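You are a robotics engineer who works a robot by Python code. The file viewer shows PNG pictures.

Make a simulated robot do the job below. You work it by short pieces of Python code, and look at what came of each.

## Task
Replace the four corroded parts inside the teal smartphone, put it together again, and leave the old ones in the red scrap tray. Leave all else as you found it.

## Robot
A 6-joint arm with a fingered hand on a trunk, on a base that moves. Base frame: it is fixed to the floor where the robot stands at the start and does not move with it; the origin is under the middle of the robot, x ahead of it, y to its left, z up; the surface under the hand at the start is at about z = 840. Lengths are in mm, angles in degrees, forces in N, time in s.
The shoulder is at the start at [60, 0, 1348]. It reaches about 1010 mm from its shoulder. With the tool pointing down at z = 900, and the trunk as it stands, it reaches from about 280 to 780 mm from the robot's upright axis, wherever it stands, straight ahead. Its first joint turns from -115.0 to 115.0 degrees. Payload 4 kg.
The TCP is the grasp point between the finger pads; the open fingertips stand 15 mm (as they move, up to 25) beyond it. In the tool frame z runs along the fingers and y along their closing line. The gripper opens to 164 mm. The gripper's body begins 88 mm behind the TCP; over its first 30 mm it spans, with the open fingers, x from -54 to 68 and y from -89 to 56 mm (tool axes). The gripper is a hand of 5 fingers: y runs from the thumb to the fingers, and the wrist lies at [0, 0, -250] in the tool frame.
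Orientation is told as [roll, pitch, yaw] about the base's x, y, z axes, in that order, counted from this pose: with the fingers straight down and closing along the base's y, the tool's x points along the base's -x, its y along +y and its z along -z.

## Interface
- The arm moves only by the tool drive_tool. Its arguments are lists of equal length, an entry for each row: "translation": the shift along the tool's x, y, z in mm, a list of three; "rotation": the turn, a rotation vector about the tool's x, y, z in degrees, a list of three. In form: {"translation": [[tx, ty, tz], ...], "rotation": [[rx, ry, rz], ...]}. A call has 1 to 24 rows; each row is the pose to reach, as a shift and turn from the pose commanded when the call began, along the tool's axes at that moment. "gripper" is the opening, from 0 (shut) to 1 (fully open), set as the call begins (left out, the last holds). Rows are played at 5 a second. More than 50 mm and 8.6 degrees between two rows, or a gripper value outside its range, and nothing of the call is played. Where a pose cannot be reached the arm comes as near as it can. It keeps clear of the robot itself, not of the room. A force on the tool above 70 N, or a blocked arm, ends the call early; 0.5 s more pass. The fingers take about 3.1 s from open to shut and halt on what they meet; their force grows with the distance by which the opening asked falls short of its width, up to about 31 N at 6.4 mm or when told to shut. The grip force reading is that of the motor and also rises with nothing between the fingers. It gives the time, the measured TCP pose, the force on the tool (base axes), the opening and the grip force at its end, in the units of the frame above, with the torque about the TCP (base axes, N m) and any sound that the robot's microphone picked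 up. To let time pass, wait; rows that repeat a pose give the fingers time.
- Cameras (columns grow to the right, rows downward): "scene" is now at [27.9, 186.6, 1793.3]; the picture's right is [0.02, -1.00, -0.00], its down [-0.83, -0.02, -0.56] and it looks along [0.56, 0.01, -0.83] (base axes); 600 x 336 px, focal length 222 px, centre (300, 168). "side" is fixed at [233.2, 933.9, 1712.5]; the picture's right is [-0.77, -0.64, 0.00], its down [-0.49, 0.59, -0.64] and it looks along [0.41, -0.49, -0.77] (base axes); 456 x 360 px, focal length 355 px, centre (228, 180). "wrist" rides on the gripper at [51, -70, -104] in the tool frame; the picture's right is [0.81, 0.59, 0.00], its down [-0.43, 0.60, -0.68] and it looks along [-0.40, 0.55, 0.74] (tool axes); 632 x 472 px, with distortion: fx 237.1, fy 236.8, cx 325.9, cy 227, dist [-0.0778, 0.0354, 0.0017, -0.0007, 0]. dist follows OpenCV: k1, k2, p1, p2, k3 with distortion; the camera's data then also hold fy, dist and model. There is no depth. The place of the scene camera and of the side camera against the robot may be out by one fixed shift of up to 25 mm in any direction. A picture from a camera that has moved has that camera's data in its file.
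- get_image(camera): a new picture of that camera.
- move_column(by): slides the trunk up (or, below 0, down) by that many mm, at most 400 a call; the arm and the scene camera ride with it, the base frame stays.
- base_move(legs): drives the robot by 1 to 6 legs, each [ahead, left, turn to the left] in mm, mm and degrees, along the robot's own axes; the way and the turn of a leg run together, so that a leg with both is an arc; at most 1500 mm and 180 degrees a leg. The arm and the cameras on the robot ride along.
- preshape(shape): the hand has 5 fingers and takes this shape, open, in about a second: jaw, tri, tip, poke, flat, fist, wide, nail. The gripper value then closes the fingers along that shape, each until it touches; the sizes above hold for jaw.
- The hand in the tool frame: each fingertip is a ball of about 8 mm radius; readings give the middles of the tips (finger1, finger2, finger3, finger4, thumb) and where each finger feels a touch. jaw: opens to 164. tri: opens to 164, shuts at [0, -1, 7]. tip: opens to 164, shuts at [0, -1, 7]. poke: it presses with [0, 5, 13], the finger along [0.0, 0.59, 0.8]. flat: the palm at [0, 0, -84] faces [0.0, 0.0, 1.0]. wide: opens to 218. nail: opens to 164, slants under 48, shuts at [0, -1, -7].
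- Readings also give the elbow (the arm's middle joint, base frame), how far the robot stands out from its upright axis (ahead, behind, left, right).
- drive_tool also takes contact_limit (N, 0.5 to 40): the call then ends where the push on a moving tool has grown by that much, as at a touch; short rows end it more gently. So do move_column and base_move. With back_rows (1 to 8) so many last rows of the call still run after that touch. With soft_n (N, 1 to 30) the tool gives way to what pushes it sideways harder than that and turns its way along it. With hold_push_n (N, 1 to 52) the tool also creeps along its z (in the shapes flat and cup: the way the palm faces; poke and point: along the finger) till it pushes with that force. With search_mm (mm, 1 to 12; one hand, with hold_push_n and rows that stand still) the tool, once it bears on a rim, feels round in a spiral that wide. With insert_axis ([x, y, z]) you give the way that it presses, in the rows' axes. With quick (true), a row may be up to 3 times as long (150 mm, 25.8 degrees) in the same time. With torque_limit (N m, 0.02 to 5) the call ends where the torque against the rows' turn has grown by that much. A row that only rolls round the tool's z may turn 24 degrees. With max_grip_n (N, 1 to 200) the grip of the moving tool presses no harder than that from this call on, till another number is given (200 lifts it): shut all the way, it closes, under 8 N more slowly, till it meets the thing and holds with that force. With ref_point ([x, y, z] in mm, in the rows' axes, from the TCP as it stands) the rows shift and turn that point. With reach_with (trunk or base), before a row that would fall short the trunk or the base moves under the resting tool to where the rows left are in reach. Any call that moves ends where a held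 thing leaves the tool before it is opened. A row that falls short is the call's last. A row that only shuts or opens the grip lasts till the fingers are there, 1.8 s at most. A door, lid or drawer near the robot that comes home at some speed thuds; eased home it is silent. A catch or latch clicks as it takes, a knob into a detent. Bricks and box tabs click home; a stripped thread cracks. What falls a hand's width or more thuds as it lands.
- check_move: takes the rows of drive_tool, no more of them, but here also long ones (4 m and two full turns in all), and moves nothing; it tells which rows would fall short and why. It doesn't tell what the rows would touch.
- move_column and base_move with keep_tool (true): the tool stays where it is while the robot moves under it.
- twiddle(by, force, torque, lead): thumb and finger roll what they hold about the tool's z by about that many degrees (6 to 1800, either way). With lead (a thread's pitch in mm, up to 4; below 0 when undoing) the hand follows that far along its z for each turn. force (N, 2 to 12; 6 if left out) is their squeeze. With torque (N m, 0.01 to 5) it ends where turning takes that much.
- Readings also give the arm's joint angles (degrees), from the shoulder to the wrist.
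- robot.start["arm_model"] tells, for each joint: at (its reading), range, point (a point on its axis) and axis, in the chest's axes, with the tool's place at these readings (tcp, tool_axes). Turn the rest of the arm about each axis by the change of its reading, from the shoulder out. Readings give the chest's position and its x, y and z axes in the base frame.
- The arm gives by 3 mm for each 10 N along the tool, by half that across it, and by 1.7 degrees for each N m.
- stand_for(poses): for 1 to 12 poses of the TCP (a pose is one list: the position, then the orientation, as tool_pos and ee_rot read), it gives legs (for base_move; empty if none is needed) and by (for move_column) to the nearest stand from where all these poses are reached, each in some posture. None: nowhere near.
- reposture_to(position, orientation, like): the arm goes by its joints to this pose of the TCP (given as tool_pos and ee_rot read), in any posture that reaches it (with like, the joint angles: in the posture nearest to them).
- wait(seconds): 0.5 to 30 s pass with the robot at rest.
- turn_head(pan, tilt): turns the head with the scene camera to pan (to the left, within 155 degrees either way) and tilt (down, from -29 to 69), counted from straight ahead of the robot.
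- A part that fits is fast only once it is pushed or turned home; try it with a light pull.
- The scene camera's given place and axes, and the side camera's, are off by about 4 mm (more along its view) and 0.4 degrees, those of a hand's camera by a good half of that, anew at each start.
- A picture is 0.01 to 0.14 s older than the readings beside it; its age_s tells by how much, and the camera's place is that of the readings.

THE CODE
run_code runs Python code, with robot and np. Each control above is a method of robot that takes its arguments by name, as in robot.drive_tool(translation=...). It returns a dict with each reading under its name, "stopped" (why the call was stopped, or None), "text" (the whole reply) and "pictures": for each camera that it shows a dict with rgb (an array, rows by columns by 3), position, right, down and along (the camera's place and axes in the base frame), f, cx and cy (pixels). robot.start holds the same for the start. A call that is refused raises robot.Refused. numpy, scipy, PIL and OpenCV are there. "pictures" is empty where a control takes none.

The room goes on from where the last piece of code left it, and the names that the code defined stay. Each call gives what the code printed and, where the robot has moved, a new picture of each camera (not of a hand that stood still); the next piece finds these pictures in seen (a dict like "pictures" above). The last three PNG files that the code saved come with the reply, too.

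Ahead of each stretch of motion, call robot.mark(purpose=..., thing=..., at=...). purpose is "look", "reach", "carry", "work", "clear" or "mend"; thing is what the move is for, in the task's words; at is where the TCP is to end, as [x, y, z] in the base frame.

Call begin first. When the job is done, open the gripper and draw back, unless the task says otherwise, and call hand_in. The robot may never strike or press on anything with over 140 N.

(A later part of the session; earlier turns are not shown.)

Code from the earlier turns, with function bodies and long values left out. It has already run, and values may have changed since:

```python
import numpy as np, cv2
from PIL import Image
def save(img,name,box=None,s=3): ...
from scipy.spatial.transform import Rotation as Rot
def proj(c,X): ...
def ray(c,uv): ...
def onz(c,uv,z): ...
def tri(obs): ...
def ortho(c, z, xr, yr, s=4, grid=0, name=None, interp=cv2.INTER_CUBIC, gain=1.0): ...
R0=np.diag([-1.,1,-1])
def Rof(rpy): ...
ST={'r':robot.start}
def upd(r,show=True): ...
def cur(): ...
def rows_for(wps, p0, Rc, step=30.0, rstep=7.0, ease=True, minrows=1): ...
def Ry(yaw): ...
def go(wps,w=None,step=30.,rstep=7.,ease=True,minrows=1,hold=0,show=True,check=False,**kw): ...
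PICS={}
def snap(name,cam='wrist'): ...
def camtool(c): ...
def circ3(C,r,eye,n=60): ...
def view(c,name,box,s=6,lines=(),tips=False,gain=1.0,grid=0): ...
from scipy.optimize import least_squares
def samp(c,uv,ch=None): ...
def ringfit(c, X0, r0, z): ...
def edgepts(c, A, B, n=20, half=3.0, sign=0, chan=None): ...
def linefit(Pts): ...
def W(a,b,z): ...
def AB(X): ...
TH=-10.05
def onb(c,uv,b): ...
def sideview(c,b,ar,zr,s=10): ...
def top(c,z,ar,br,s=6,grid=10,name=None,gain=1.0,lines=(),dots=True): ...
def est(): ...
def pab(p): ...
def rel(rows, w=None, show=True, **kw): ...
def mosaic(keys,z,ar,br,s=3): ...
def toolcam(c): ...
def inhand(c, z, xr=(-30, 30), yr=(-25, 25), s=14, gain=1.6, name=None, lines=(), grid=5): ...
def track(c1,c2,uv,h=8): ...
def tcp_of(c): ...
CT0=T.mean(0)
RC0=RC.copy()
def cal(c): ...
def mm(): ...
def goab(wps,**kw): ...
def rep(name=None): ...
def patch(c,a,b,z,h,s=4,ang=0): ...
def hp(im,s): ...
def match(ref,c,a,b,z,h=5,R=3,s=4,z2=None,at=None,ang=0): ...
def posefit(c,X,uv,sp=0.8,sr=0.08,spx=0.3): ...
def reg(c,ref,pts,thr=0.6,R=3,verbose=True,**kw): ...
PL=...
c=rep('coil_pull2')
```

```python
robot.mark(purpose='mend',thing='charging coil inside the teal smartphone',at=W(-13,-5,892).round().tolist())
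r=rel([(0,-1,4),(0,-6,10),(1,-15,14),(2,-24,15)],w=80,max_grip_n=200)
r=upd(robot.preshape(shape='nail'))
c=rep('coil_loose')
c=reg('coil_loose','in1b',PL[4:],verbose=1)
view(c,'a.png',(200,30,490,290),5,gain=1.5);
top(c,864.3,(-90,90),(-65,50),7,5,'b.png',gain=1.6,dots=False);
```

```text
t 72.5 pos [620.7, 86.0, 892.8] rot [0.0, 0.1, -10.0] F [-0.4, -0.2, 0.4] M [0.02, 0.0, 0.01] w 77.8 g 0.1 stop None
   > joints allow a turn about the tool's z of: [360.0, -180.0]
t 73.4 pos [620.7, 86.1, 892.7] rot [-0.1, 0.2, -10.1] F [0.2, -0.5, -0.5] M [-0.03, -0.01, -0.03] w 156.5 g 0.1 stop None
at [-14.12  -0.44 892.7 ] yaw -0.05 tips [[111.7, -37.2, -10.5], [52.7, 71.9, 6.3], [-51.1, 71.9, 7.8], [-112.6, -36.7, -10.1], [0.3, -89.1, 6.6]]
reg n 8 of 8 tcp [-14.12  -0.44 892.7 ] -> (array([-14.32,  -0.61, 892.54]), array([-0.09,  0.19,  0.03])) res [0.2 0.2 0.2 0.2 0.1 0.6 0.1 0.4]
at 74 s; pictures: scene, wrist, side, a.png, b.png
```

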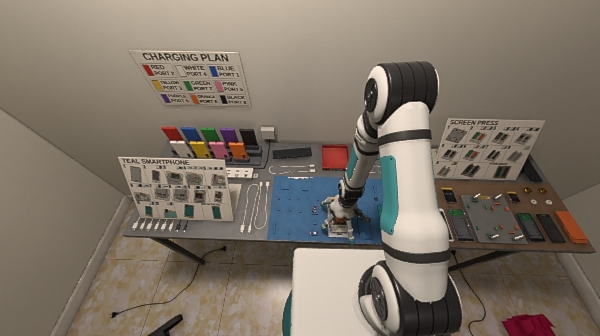

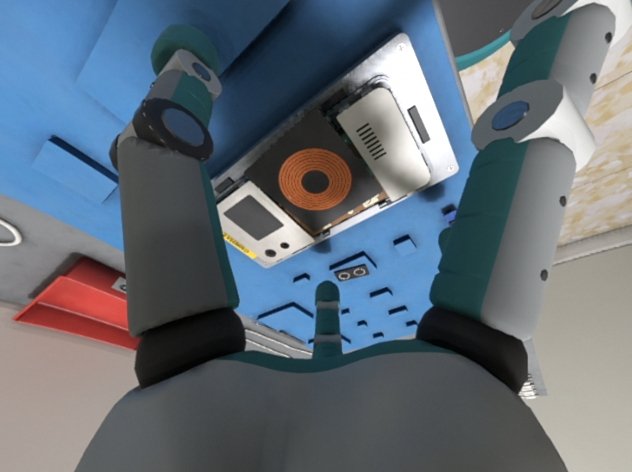

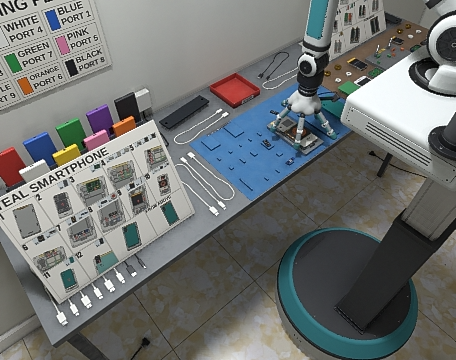

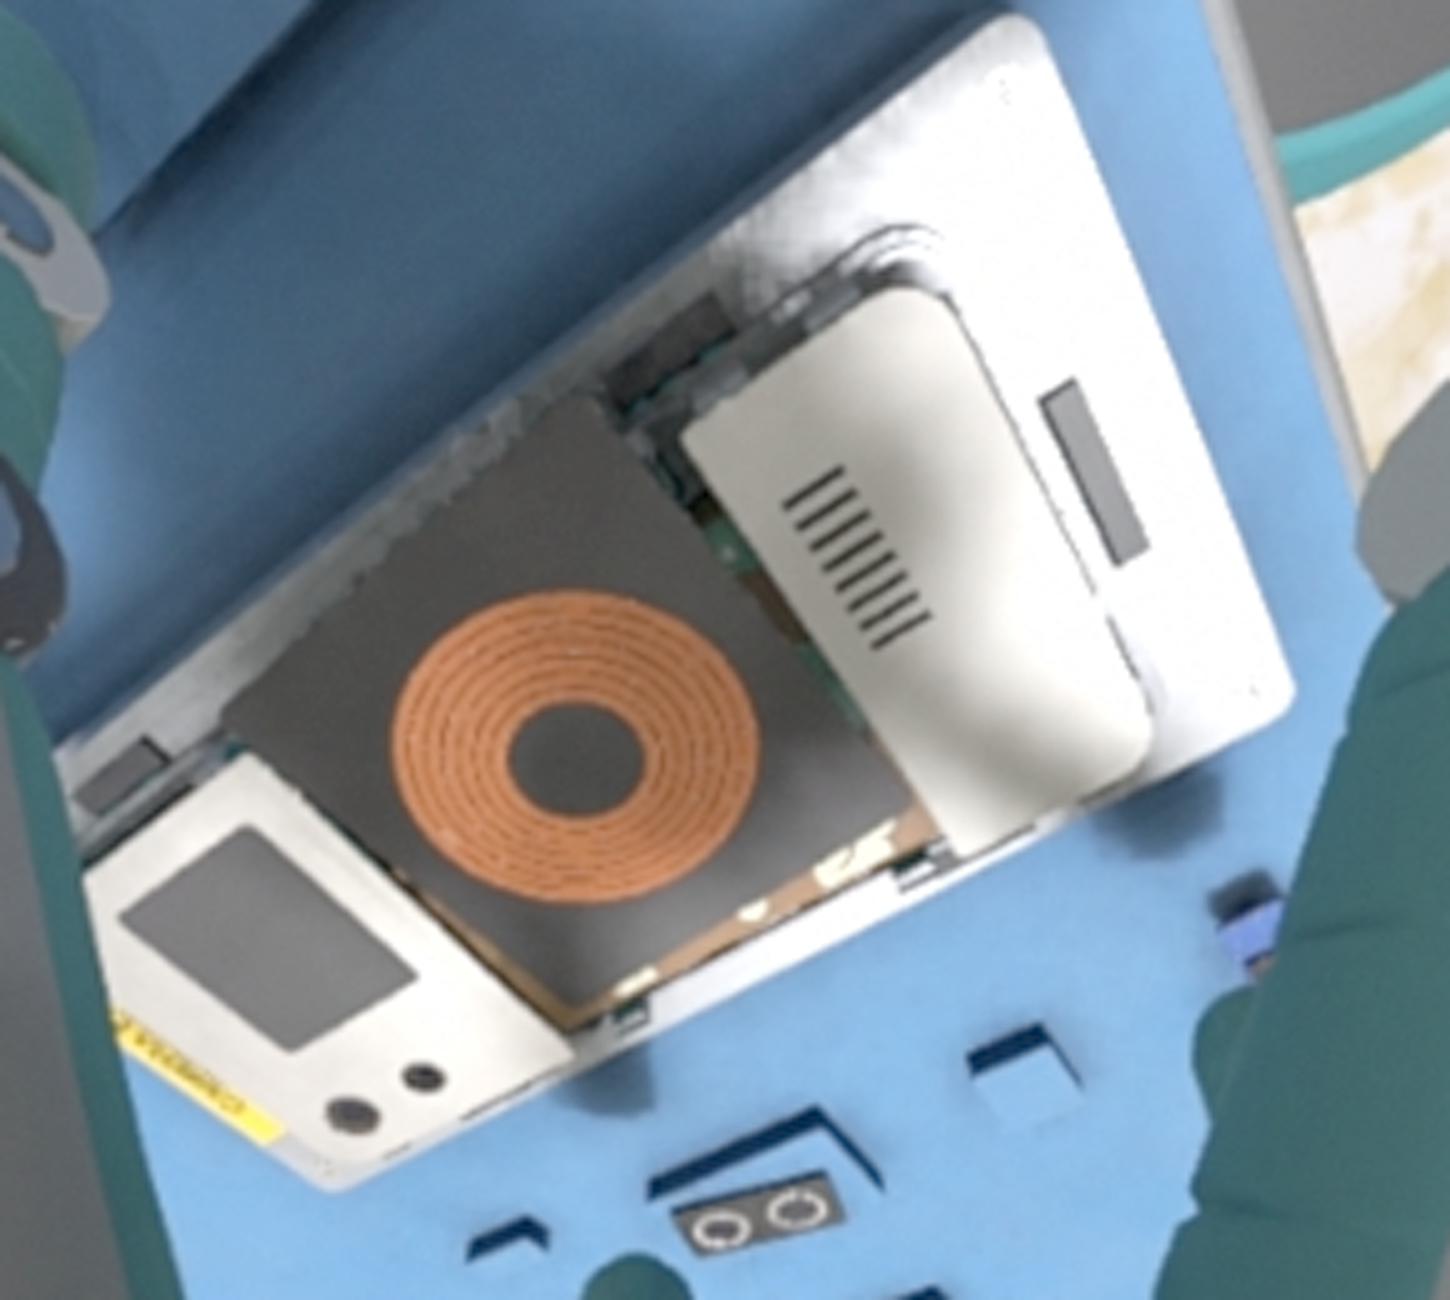

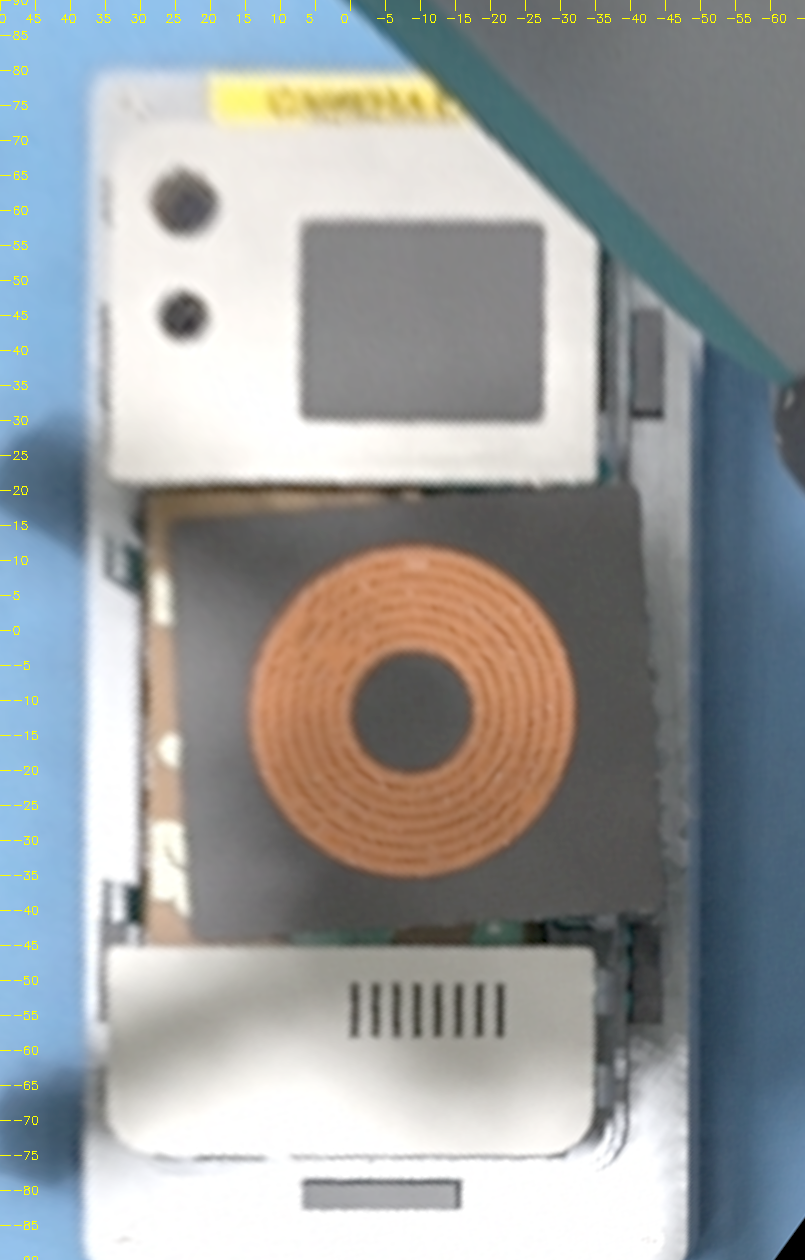

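```python
s=dict(PICS['side2']); s['position']=s['position']+np.array([-2,14,0])
Image.fromarray(top(s,844,(-130,400),(-400,430),1.8,50,dots=True)).save('a.png')
print(go([(W(-12,-14,895),TH-90),(W(-12,-14,895),TH-177)],check=True))
print(ST['r']['joint angles'])
```

```text
every row is in reach
fingertips at the last pose, as now bent (base frame): [[737.0, 94.0, 905.0], [664.0, -7.0, 888.0], [560.0, 5.0, 887.0], [513.0, 120.0, 905.0], [632.0, 161.0, 888.0]]
[-6.1, 49.2, 0.0, 131.5, -0.1, -0.7, -83.1]
at 74 s; pictures: scene, wrist, side, a.png
```

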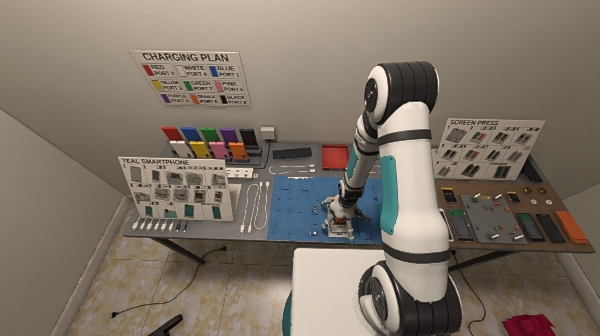

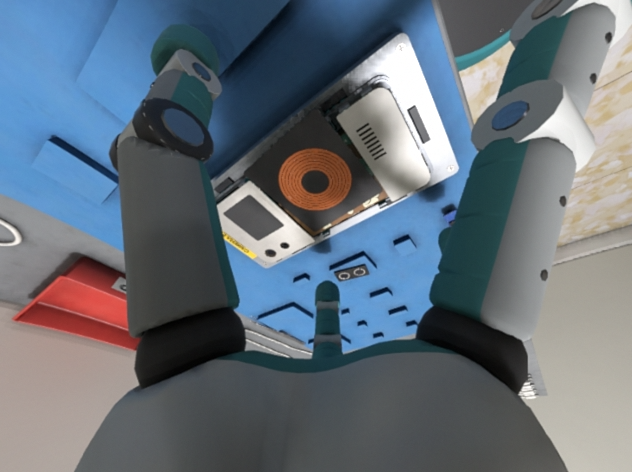

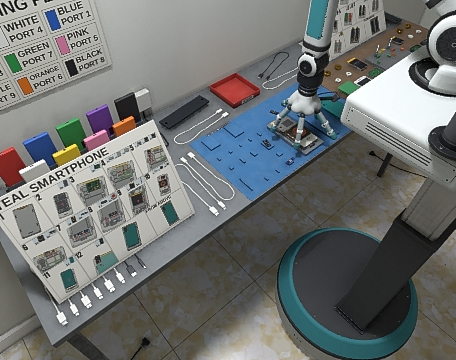

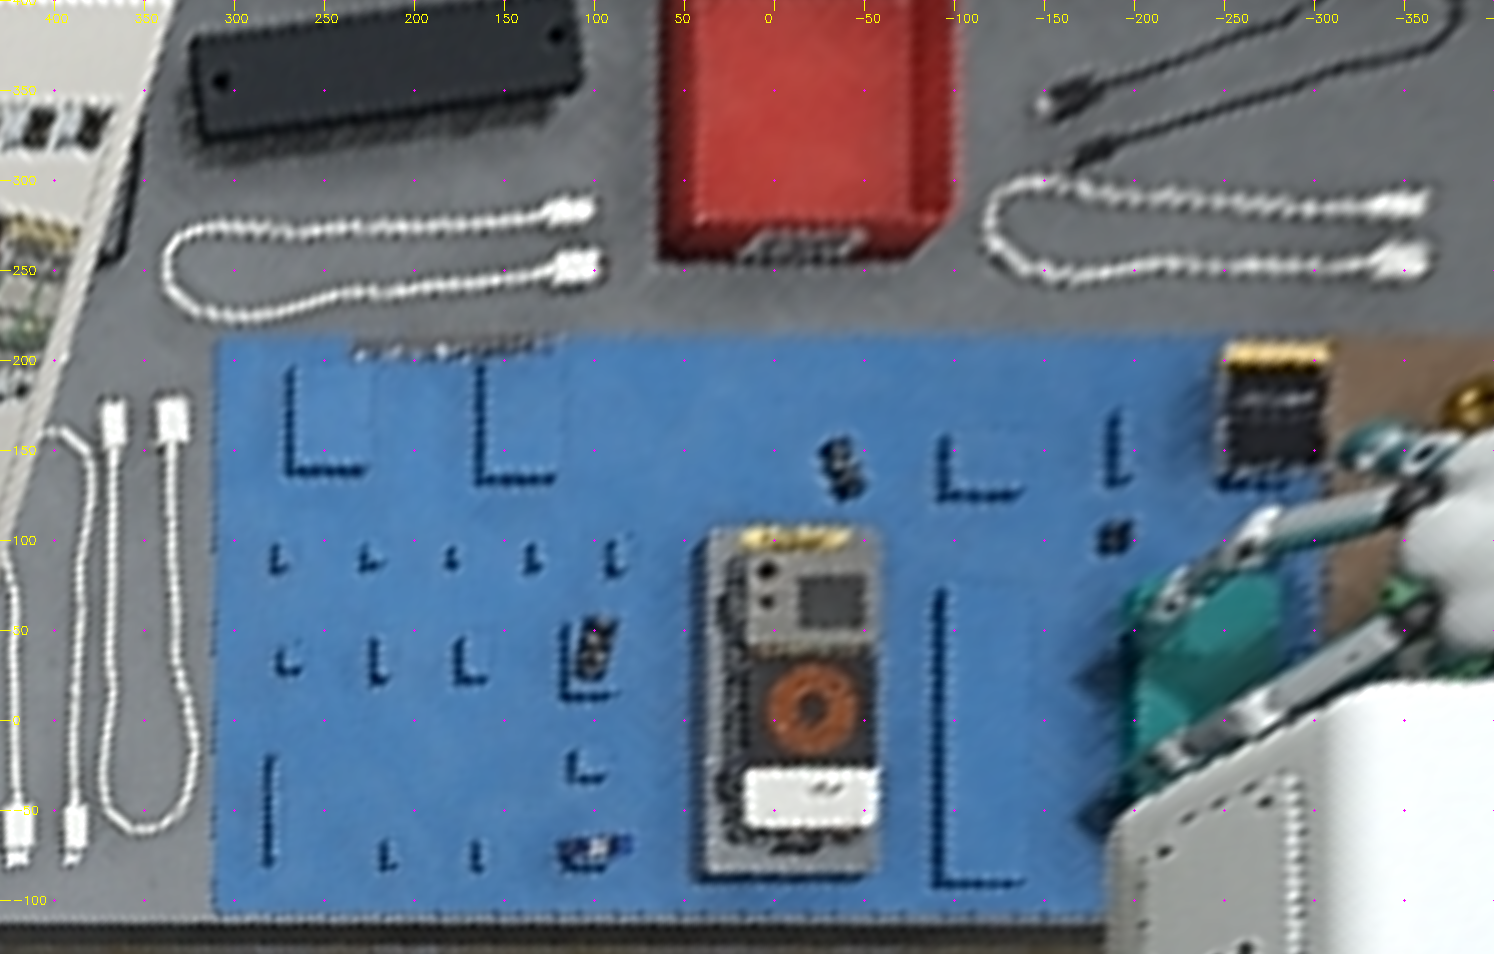

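```python
robot.mark(purpose='mend',thing='charging coil inside the teal smartphone',at=W(-11.5,-13,888).round().tolist())
try:
    r=goab([(-13,-6,891,-90),(-11.5,-13,888,-176.7)],w=80,rstep=16)
except robot.Refused as e:
    print('refused',e); r=goab([(-13,-6,891,-90),(-11.5,-13,888,-176.7)],w=80,rstep=8,ease=False)
c=rep('coil_loose2')
view(c,'a.png',(180,30,490,310),4.5,gain=1.5);
top(c,864.3,(-90,90),(-65,50),7,5,'b.png',gain=1.6,dots=False);
```

```text
t 76.8 pos [622.8, 71.8, 888.8] rot [0.4, -0.3, 173.1] F [0.7, -0.1, -0.4] M [0.0, -0.01, -0.01] w 78.4 g 0.0 stop None
   > joints allow a turn about the tool's z of: [170.0, -340.0]
at [ -9.56 -14.16 888.8 ] yaw 183.15 tips [[111.7, -37.2, -10.5], [28.4, 37.6, 7.5], [-27.9, 38.2, 7.0], [-111.2, -35.9, -8.8], [-0.2, -48.9, 7.5]]
at 77 s; pictures: scene, wrist, side, a.png, b.png
```

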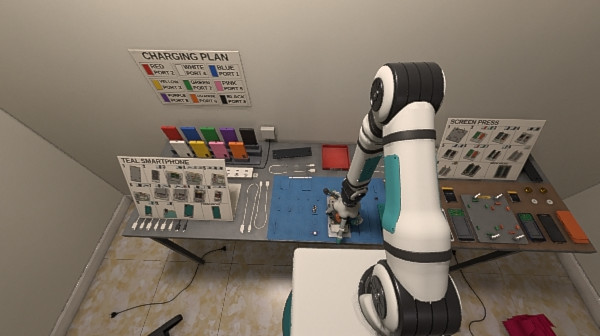

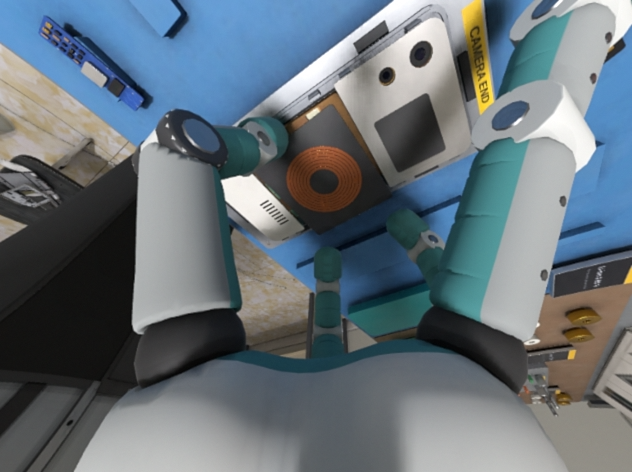

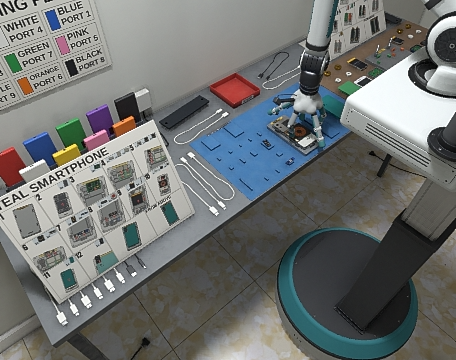

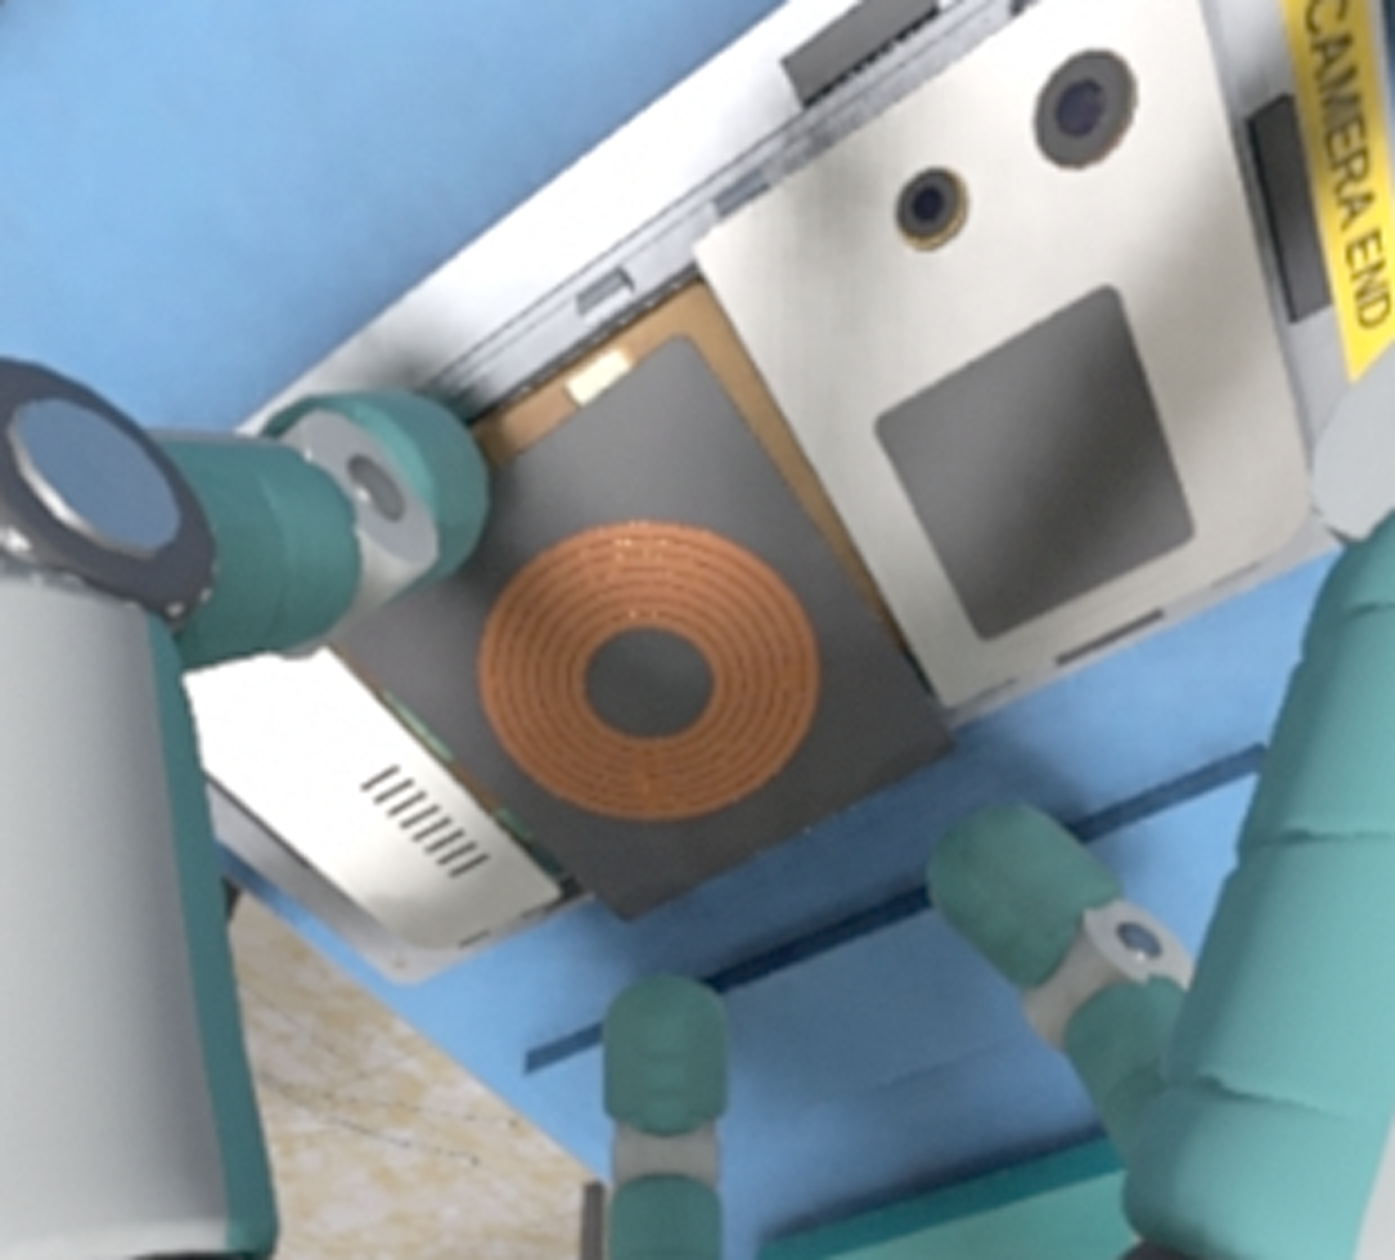

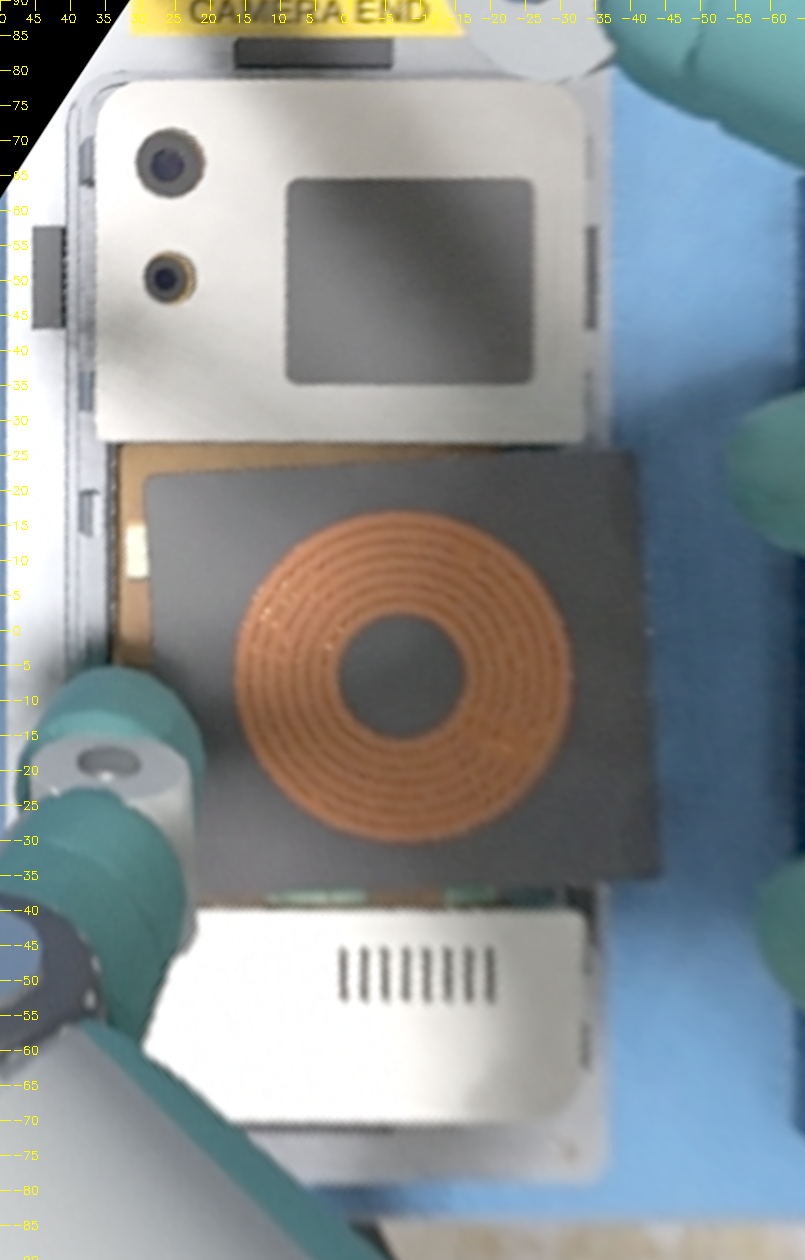

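```python
CT=CT0+[-2.75,0.75,1.5]; RC=RC0.copy()
LM={}   # name -> dict(ref, X(a,b,z), h, obs{pic:uv})
def addlm(name,ref,a,b,z,h): 
    LM[name]=dict(ref=ref,X=np.array([a,b,z],float),h=h,obs={ref:proj(cal(ref),W(a,b,z))})
def observe(name,k,thr=0.75,R=2.5):
    L=LM[name]; ref=cal(L['ref']); c=cal(k)
    X=onz(ref,L['obs'][L['ref']],L['X'][2])[0]; a,b=AB(X); z=X[2]
    u=proj(c,X)
    if not(8<u[0]<624 and 8<u[1]<464): return
    m=match(ref,c,a,b,z,L['h'],R)
    if m is not None and m[2]>thr: L['obs'][k]=proj(c,W(m[0],m[1],z))
o=np.array([2.75,0.75])
for n,(a,b,h) in dict(sqa=(58.5,7.3,4),sqb=(58.5,-27.5,4),sqc=(30,7.3,4),sqd=(30,-27.5,4),g1=(-54.5,-2,5.5),g8=(-54.5,-20,5.5),h2=(45,24,5),h1=(61,24,6)).items():
    addlm(n,'in1b',a+o[0],b+o[1],864.3,h)
addlm('lab1','coil_loose2',87,18,853.8,4); addlm('lab2','coil_loose2',87,0,853.8,4)
pics1=['in1a','in1b','coil_above','coil_down','coil_grip','coil_pull','coil_pull2','coil_loose','coil_loose2']
for n in LM:
    for k in pics1:
        if k!=LM[n]['ref']: observe(n,k)
    print(n,list(LM[n]['obs']))
Image.fromarray(np.hstack([top(cal(k),853.8,(-100,100),(-55,55),4.5,10,gain=1.0,dots=False) for k in ('in1a','in1b','coil_loose2')])).save('a.png')
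```

```text
sqa ['in1b', 'in1a', 'coil_above', 'coil_down', 'coil_loose', 'coil_loose2']
sqb ['in1b', 'in1a', 'coil_loose', 'coil_loose2']
sqc ['in1b', 'in1a', 'coil_above', 'coil_down', 'coil_grip', 'coil_pull', 'coil_pull2', 'coil_loose', 'coil_loose2']
sqd ['in1b', 'in1a', 'coil_above', 'coil_loose', 'coil_loose2']
g1 ['in1b', 'in1a', 'coil_above', 'coil_down', 'coil_grip', 'coil_pull', 'coil_pull2', 'coil_loose', 'coil_loose2']
g8 ['in1b', 'in1a', 'coil_above', 'coil_down', 'coil_grip', 'coil_pull', 'coil_pull2', 'coil_loose', 'coil_loose2']
h2 ['in1b', 'coil_above', 'coil_down', 'coil_grip', 'coil_pull', 'coil_pull2', 'coil_loose', 'coil_loose2']
h1 ['in1b', 'coil_above', 'coil_down', 'coil_grip', 'coil_pull', 'coil_loose', 'coil_loose2']
lab1 ['coil_loose2']
lab2 ['coil_loose2']
at 77 s; pictures: a.png
```

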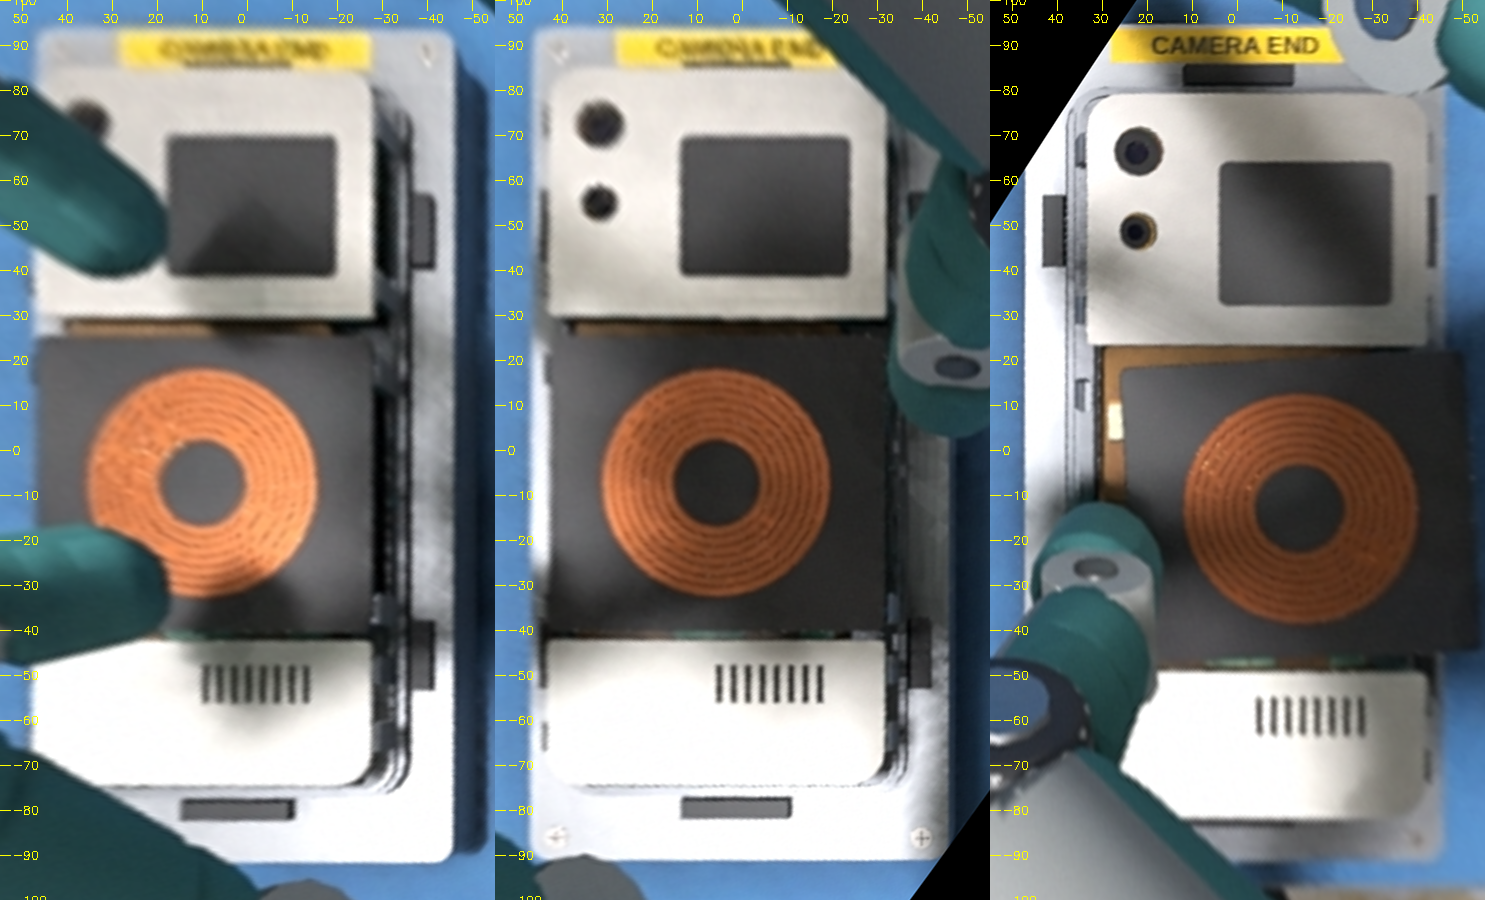

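```python
addlm('scrNL','in1b',-86,41,853.8,3); addlm('scrNR','in1b',-86,-39.5,853.8,3); addlm('labL','in1b',91,28,853.8,3); addlm('stopN','in1b',-80,13,855.8,3.5); addlm('stopN2','in1b',-80,-10,855.8,3.5)
addlm('stopR','in1b',-51,-41,855.8,3); addlm('jigNL','in1b',-90,46,853.8,3)
allw=[k for k in PICS if 'tool_pos' in PICS[k] and PICS[k]['rgb'].shape[0]==472 and k not in('_','cover_pull')]
for n in ['scrNL','scrNR','labL','stopN','stopN2','stopR','jigNL']:
    for k in allw:
        if k!=LM[n]['ref']: observe(n,k,0.8)
    print(n,list(LM[n]['obs']))
FIX={}
def BA(zpri={},verbose=True):
    global CT,RC
    names=[n for n in LM if len(LM[n]['obs'])>1]; pics=sorted({k for n in names for k in LM[n]['obs']})
    def cams(x):
        ct=CT0+x[:3]; rc=Rot.from_rotvec(np.radians(x[3:6])).as_matrix()@RC0; out={}
        for i,k in enumerate(pics):
            p=x[6+6*i:12+6*i]; c=dict(PICS[k]); R=Rot.from_rotvec(np.radians(p[3:])).as_matrix()@Rof(c['ee_rot'])
            c['position']=np.array(c['tool_pos'])+p[:3]+R@ct; M=R@rc; c['right'],c['down'],c['along']=M[:,0],M[:,1],M[:,2]; c['fixed']=True; out[k]=c
        return out,ct,rc
    o=6+6*len(pics); dq={}
    for k in pics:
        c=PICS[k]; R=Rof(c['ee_rot']); Rq=np.stack([c['right'],c['down'],c['along']],1)@RC0.T
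        dq[k]=np.r_[c['position']-R@CT0-np.array(c['tool_pos']),np.degrees(Rot.from_matrix(Rq@R.T).as_rotvec())]
    def f(x,raw=False):
        C,ct,rc=cams(x); res=[x[:3]/2.5,x[3:6]/0.25]; E={}
        for i,k in enumerate(pics):
            p=x[6+6*i:12+6*i]; res+=[p[:3]/0.5,p[3:]/0.05,(p[:3]-dq[k][:3])/0.7,(p[3:]-dq[k][3:])/0.06]
        for j,n in enumerate(names):
            X=x[o+3*j:o+3*j+3]
            for k,u in LM[n]['obs'].items():
                e=proj(C[k],X)-u; res.append(e/0.3); E[n,k]=e
            if n in zpri: res.append([(X[2]-zpri[n][0])/zpri[n][1]])
        return E if raw else np.concatenate(res)
    x0=np.r_[CT-CT0,np.degrees(Rot.from_matrix(RC@RC0.T).as_rotvec()),np.zeros(6*len(pics)),np.concatenate([W(*LM[n]['X']) for n in names])]
    s=least_squares(f,x0,loss='cauchy',f_scale=2.5,max_nfev=25); x=s.x
    C,CT,RC=cams(x); cov=np.linalg.inv(s.jac.T@s.jac)
    print('hand-eye',x[:6],'+-',np.sqrt(np.diag(cov))[:6]); 
    for j,n in enumerate(names):
        LM[n]['X']=pab(x[o+3*j:o+3*j+3])
        if verbose: print(n,LM[n]['X'],np.sqrt(np.diag(cov))[o+3*j+2].round(2),len(LM[n]['obs']))
    E=f(x,True); e=np.array([np.linalg.norm(v) for v in E.values()]); print('median px',np.median(e).round(2),'bad',[k for k,v in E.items() if np.linalg.norm(v)>1.2])
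    dp=x[6:o].reshape(-1,6); print('pose corr std',dp.std(0))
    FIX.update(C)
BA({'scrNL':(853.8,0.7),'scrNR':(853.8,0.7)})
```

```text
scrNL ['in1b', 'w4', 'coil_above', 'coil_grip', 'coil_pull2', 'coil_loose']
scrNR ['in1b']
labL ['in1b', 'in1a', 'coil_above', 'coil_loose']
stopN ['in1b', 'in1a', 'coil_above', 'coil_down', 'coil_grip', 'coil_pull', 'coil_pull2', 'coil_loose']
stopN2 ['in1b', 'in1a', 'coil_above', 'coil_down', 'coil_grip', 'coil_pull', 'coil_pull2', 'coil_loose']
stopR ['in1b', 'cover_pull3', 'in1a']
jigNL ['in1b', 'coil_loose']
hand-eye [-1.919  0.999 -0.046  0.157 -0.238  0.016] +- [0.615 0.602 1.694 0.182 0.176 0.225]
sqa [ 61.68   8.5  865.65] 1.66 6
sqb [ 61.61 -26.42 865.73] 1.66 4
sqc [ 32.73   8.38 865.77] 1.65 9
sqd [ 32.67 -26.52 865.94] 1.65 5
g1 [-51.91  -1.14 865.84] 1.65 9
g8 [-51.89 -19.11 865.92] 1.65 9
h2 [ 47.86  25.07 865.75] 1.66 8
h1 [ 63.78  25.02 865.95] 1.67 7
scrNL [-86.27  41.81 853.8 ] 0.68 6
labL [ 91.34  28.22 855.39] 1.97 4
stopN [-79.86  12.85 857.61] 1.74 8
stopN2 [-80.14  -9.49 856.26] 1.71 8
stopR [-51.   -40.6  856.12] 1.8 3
jigNL [-89.93  45.89 854.4 ] 4.74 2
median px 0.1 bad []
pose corr std [0.441 0.46  0.341 0.017 0.025 0.054]
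at 77 s; pictures: none, as the robot has not moved
```

```python
ZP={'sqa':(865.0,0.3),'g1':(865.0,0.3)}
BA(ZP,False)
A_,B_=FIX['coil_loose'],FIX['coil_loose2']
def zscan(c1,c2,a,b,h,zs=np.arange(858,868.1,0.25),s=4):
    sc=[]
    for z in zs:
        p=hp(patch(c1,a,b,z,h+3,s),s)[3*s:-3*s,3*s:-3*s]; q=hp(patch(c2,a,b,z,h+3,s),s)[3*s:-3*s,3*s:-3*s]
        p=p-p.mean((0,1)); q=q-q.mean((0,1)); sc.append((p*q).sum()/np.sqrt((p*p).sum()*(q*q).sum()))
    i=int(np.argmax(sc)); return round(zs[i],2),round(float(sc[i]),2)
for nm,a,b,h in [('coil mid',-9,-8,11),('coil left',-2,14,4),('coil right',-9,-31,4),('corner L',19,26,3),('corner R',22,-41,3),('corner RN',-37,-44,3),('spot',8,29,3.5),('batt near',-41,0,2)]:
    print(nm,zscan(A_,B_,a,b,h))
Image.fromarray(np.hstack([top(c,863.3,(-50,35),(-50,45),8,5,gain=1.5,dots=False) for c in (A_,B_)])).save('a.png')
```

```text
hand-eye [-1.878  0.967  0.626  0.156 -0.244  0.017] +- [0.614 0.599 0.875 0.181 0.173 0.225]
median px 0.11 bad []
pose corr std [0.441 0.461 0.343 0.017 0.026 0.054]
coil mid (np.float64(865.25), 0.82)
coil left (np.float64(864.75), 0.74)
coil right (np.float64(866.25), 0.92)
corner L (np.float64(863.5), 0.74)
corner R (np.float64(866.25), 0.66)
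corner RN (np.float64(865.0), 0.19)
spot (np.float64(863.25), 0.94)
batt near (np.float64(861.5), 0.9)
at 77 s; pictures: a.png
```

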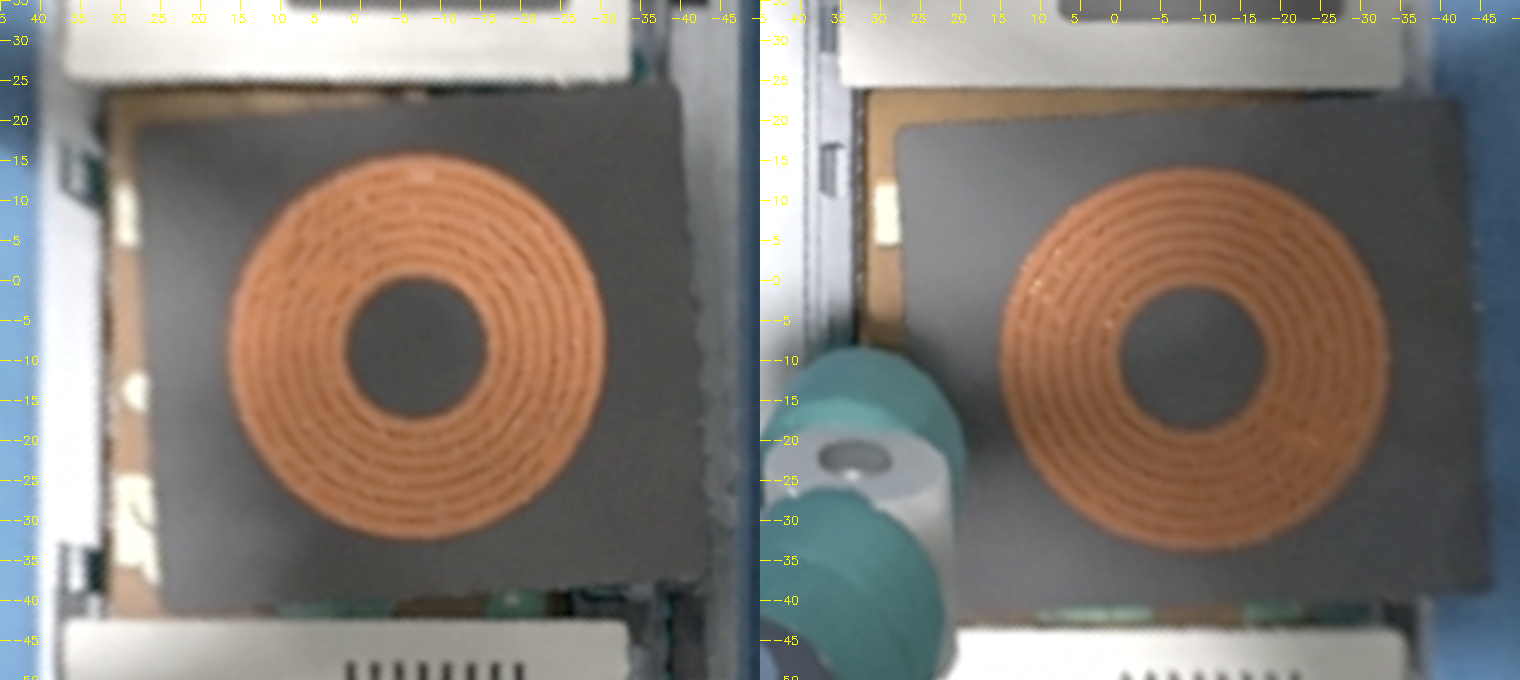

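```python
ACT=set(LM)
def loc(k,names=None,verbose=True,thr=0.75):
    c=cal(k); X=[];U=[];N=[]
    for n in (names or sorted(ACT)):
        LM[n]['obs'].pop(k,None) if LM[n]['ref']!=k else None
        if LM[n]['ref']!=k: observe(n,k,thr)
        if k in LM[n]['obs']: X.append(W(*LM[n]['X'])); U.append(LM[n]['obs'][k]); N.append(n)
    if len(X)<2:
        print('loc: too few',N); FIX[k]=c; return c
    d,x,e=posefit(c,X,U,sp=0.55,sr=0.05); FIX[k]=d
    if verbose: print('loc',k,len(X),'tcp',*tcp_of(d),'res',dict(zip(N,np.linalg.norm(e,axis=1).round(1).tolist())))
    return d
def tcp_of(c):
    Rc=np.stack([c['right'],c['down'],c['along']],1); R=Rc@RC.T; p=c['position']-R@CT
    e=Rot.from_matrix(R@R0).as_euler('xyz',degrees=True); return pab(p),np.r_[e[:2],(e[2]-TH+270)%360-270].round(2)
def Rt(yaw,roll=0,pitch=0): return Ry(TH+yaw)@Rot.from_euler('xy',[roll,pitch],degrees=True).as_matrix()
def goab(wps,**kw): return go([(W(*w[:3]),Rt(*w[3:])) for w in wps],**kw)
def rep(name=None,L=True):
    print('at',mm(),'yaw',round((ST['r']['ee_rot'][2]-TH+270)%360-270,2),'tips',ST['r']['fingertips'])
    if name:
        snap(name); return loc(name) if L else cal(name)
def tipsab(c):
    Rc=np.stack([c['right'],c['down'],c['along']],1); R=Rc@RC.T; p=c['position']-R@CT
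    return np.array([pab(p+R@np.array(t)) for t in c['tips']])
r=goab([(-8.8,-16.2,880.5,-176.7,4.9)],w=76,step=4,rstep=2)
c=rep('coil2_above'); print(tipsab(c))
view(c,'a.png',(180,30,490,310),4.5,gain=1.5,tips=True);
```

```text
t 78.0 pos [622.5, 69.8, 879.8] rot [-4.9, -0.1, 173.6] F [-0.5, 0.5, 0.1] M [0.0, 0.01, -0.04] w 75.1 g 0.1 stop None
   > joints allow a turn about the tool's z of: [190.0, -170.0]
at [ -9.5  -16.18 879.8 ] yaw -176.35 tips [[111.7, -37.2, -10.5], [27.1, 37.3, 8.1], [-27.2, 37.3, 6.6], [-112.0, -36.5, -10.4], [0.0, -46.2, 7.5]]
loc coil2_above 10 tcp [ -8.89 -16.63 879.82] [  -4.9    -0.09 -176.37] res {'g1': 0.1, 'g8': 0.1, 'h1': 0.1, 'h2': 0.2, 'lab1': 0.1, 'lab2': 0.1, 'sqa': 0.1, 'sqb': 0.3, 'sqc': 0.2, 'sqd': 0.0}
[[ 100.32   26.55  893.29]
 [  20.45  -51.31  868.52]
 [ -33.73  -54.88  870.1 ]
 [-122.89   11.68  893.48]
 [ -11.85   29.95  876.3 ]]
at 78 s; pictures: scene, wrist, side, a.png
```

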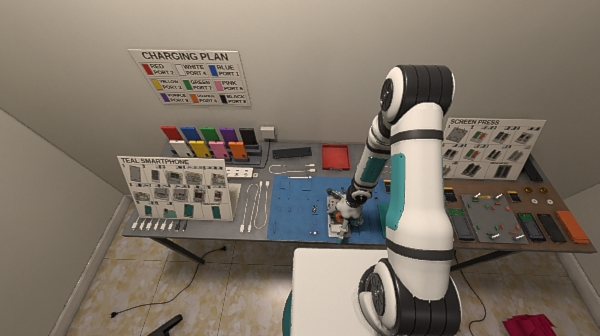

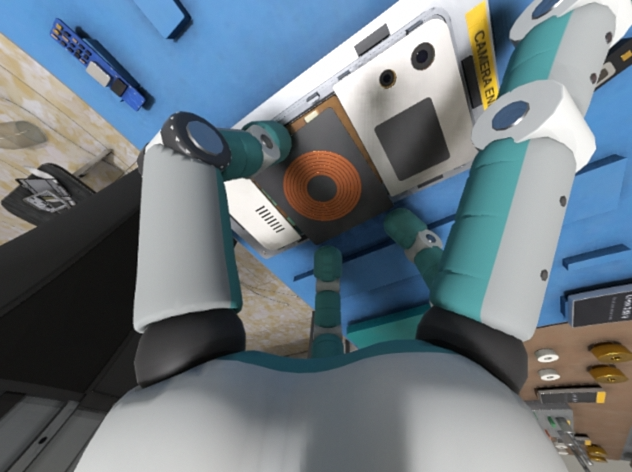

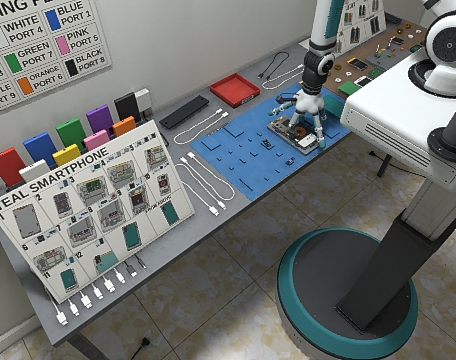

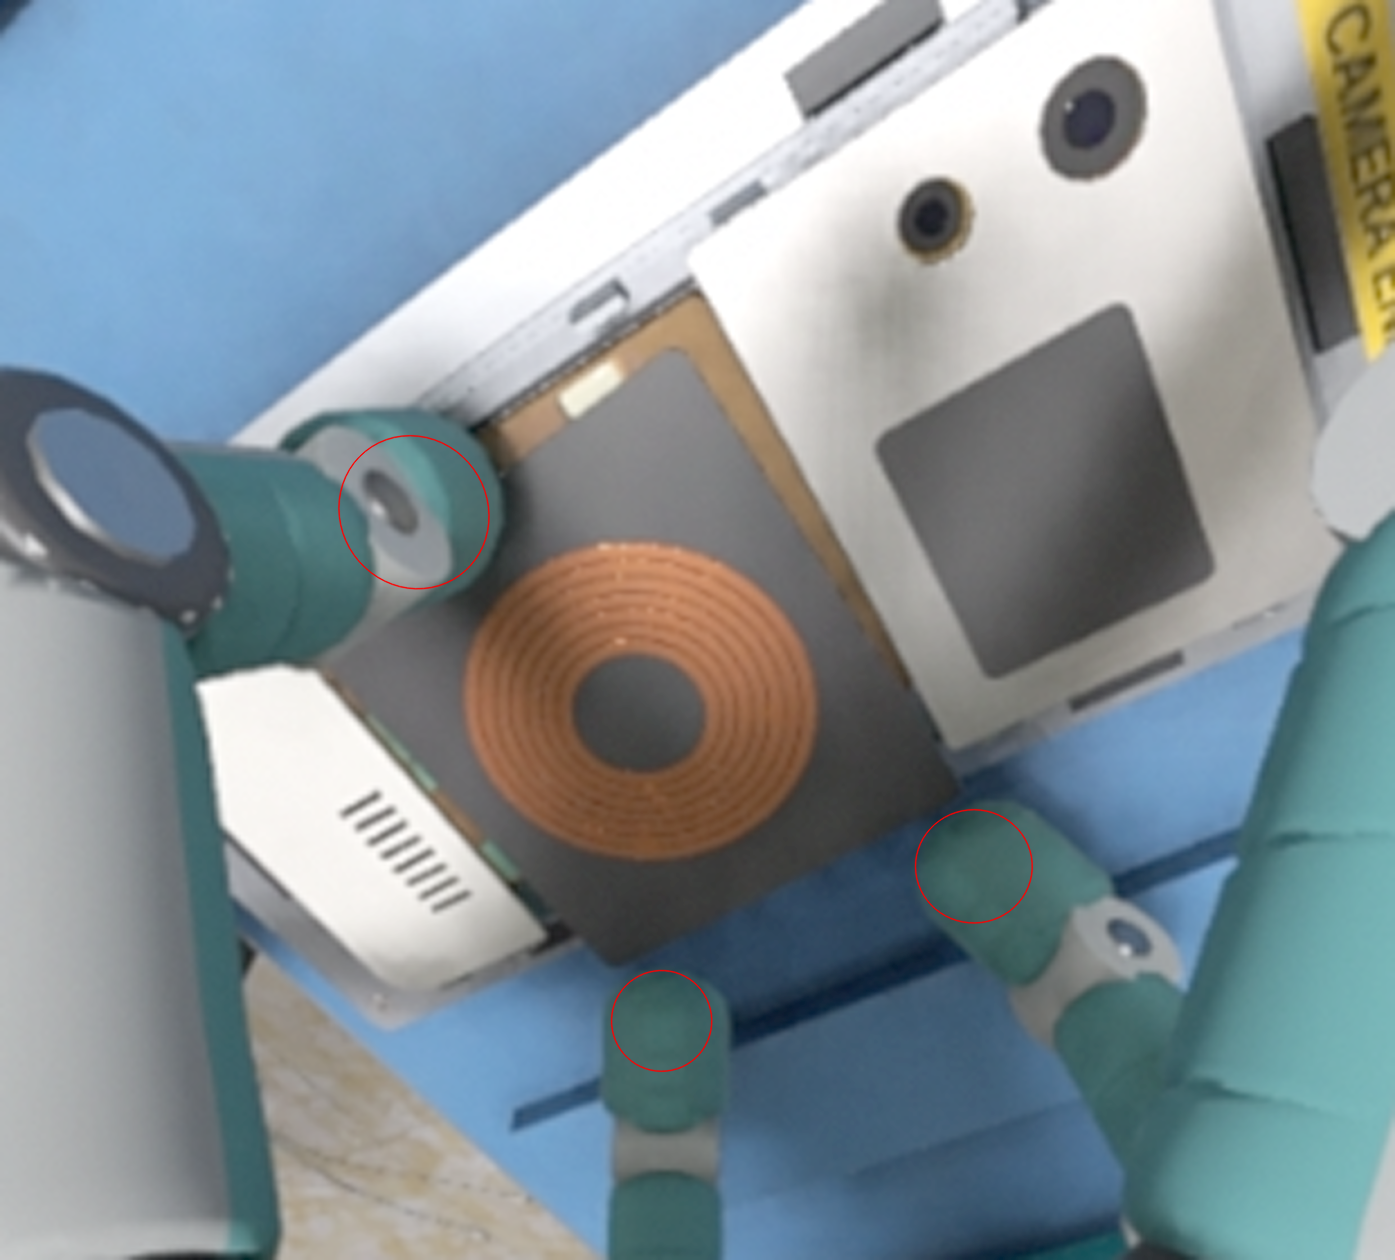

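```python
r=rel([(0,0.2,-z) for z in (1.5,2.7,3.5,4.2,4.9,5.6,6.3,7)],contact_limit=1.5)
c=rep('coil2_touch'); print(tipsab(c))
view(c,'a.png',(180,30,490,310),4.5,gain=1.5,tips=True);
```

```text
t 80.1 pos [621.9, 69.0, 873.3] rot [-4.9, -0.2, 173.6] F [-0.7, -0.4, 1.8] M [0.03, 0.0, 0.02] w 75.2 g 0.0 stop None
   > touch: [-, -, -, -, [-0.6, -42.7, 12.3]]
   > joints allow a turn about the tool's z of: [200.0, -160.0]
at [ -9.96 -17.07 873.3 ] yaw -176.35 tips [[111.7, -37.2, -10.5], [27.1, 37.3, 8.1], [-27.2, 37.3, 6.6], [-112.0, -36.5, -10.4], [0.0, -46.2, 7.5]]
loc coil2_touch 10 tcp [ -9.13 -16.75 873.05] [  -4.91   -0.2  -176.35] res {'g1': 0.1, 'g8': 0.1, 'h1': 0.1, 'h2': 0.3, 'lab1': 0.2, 'lab2': 0.1, 'sqa': 0.2, 'sqb': 0.2, 'sqc': 0.2, 'sqd': 0.1}
[[ 100.09   26.46  886.31]
 [  20.2   -51.42  861.69]
 [ -33.97  -55.01  863.38]
 [-123.11   11.52  886.92]
 [ -12.11   29.82  869.53]]
at 80 s; pictures: scene, wrist, side, a.png
```

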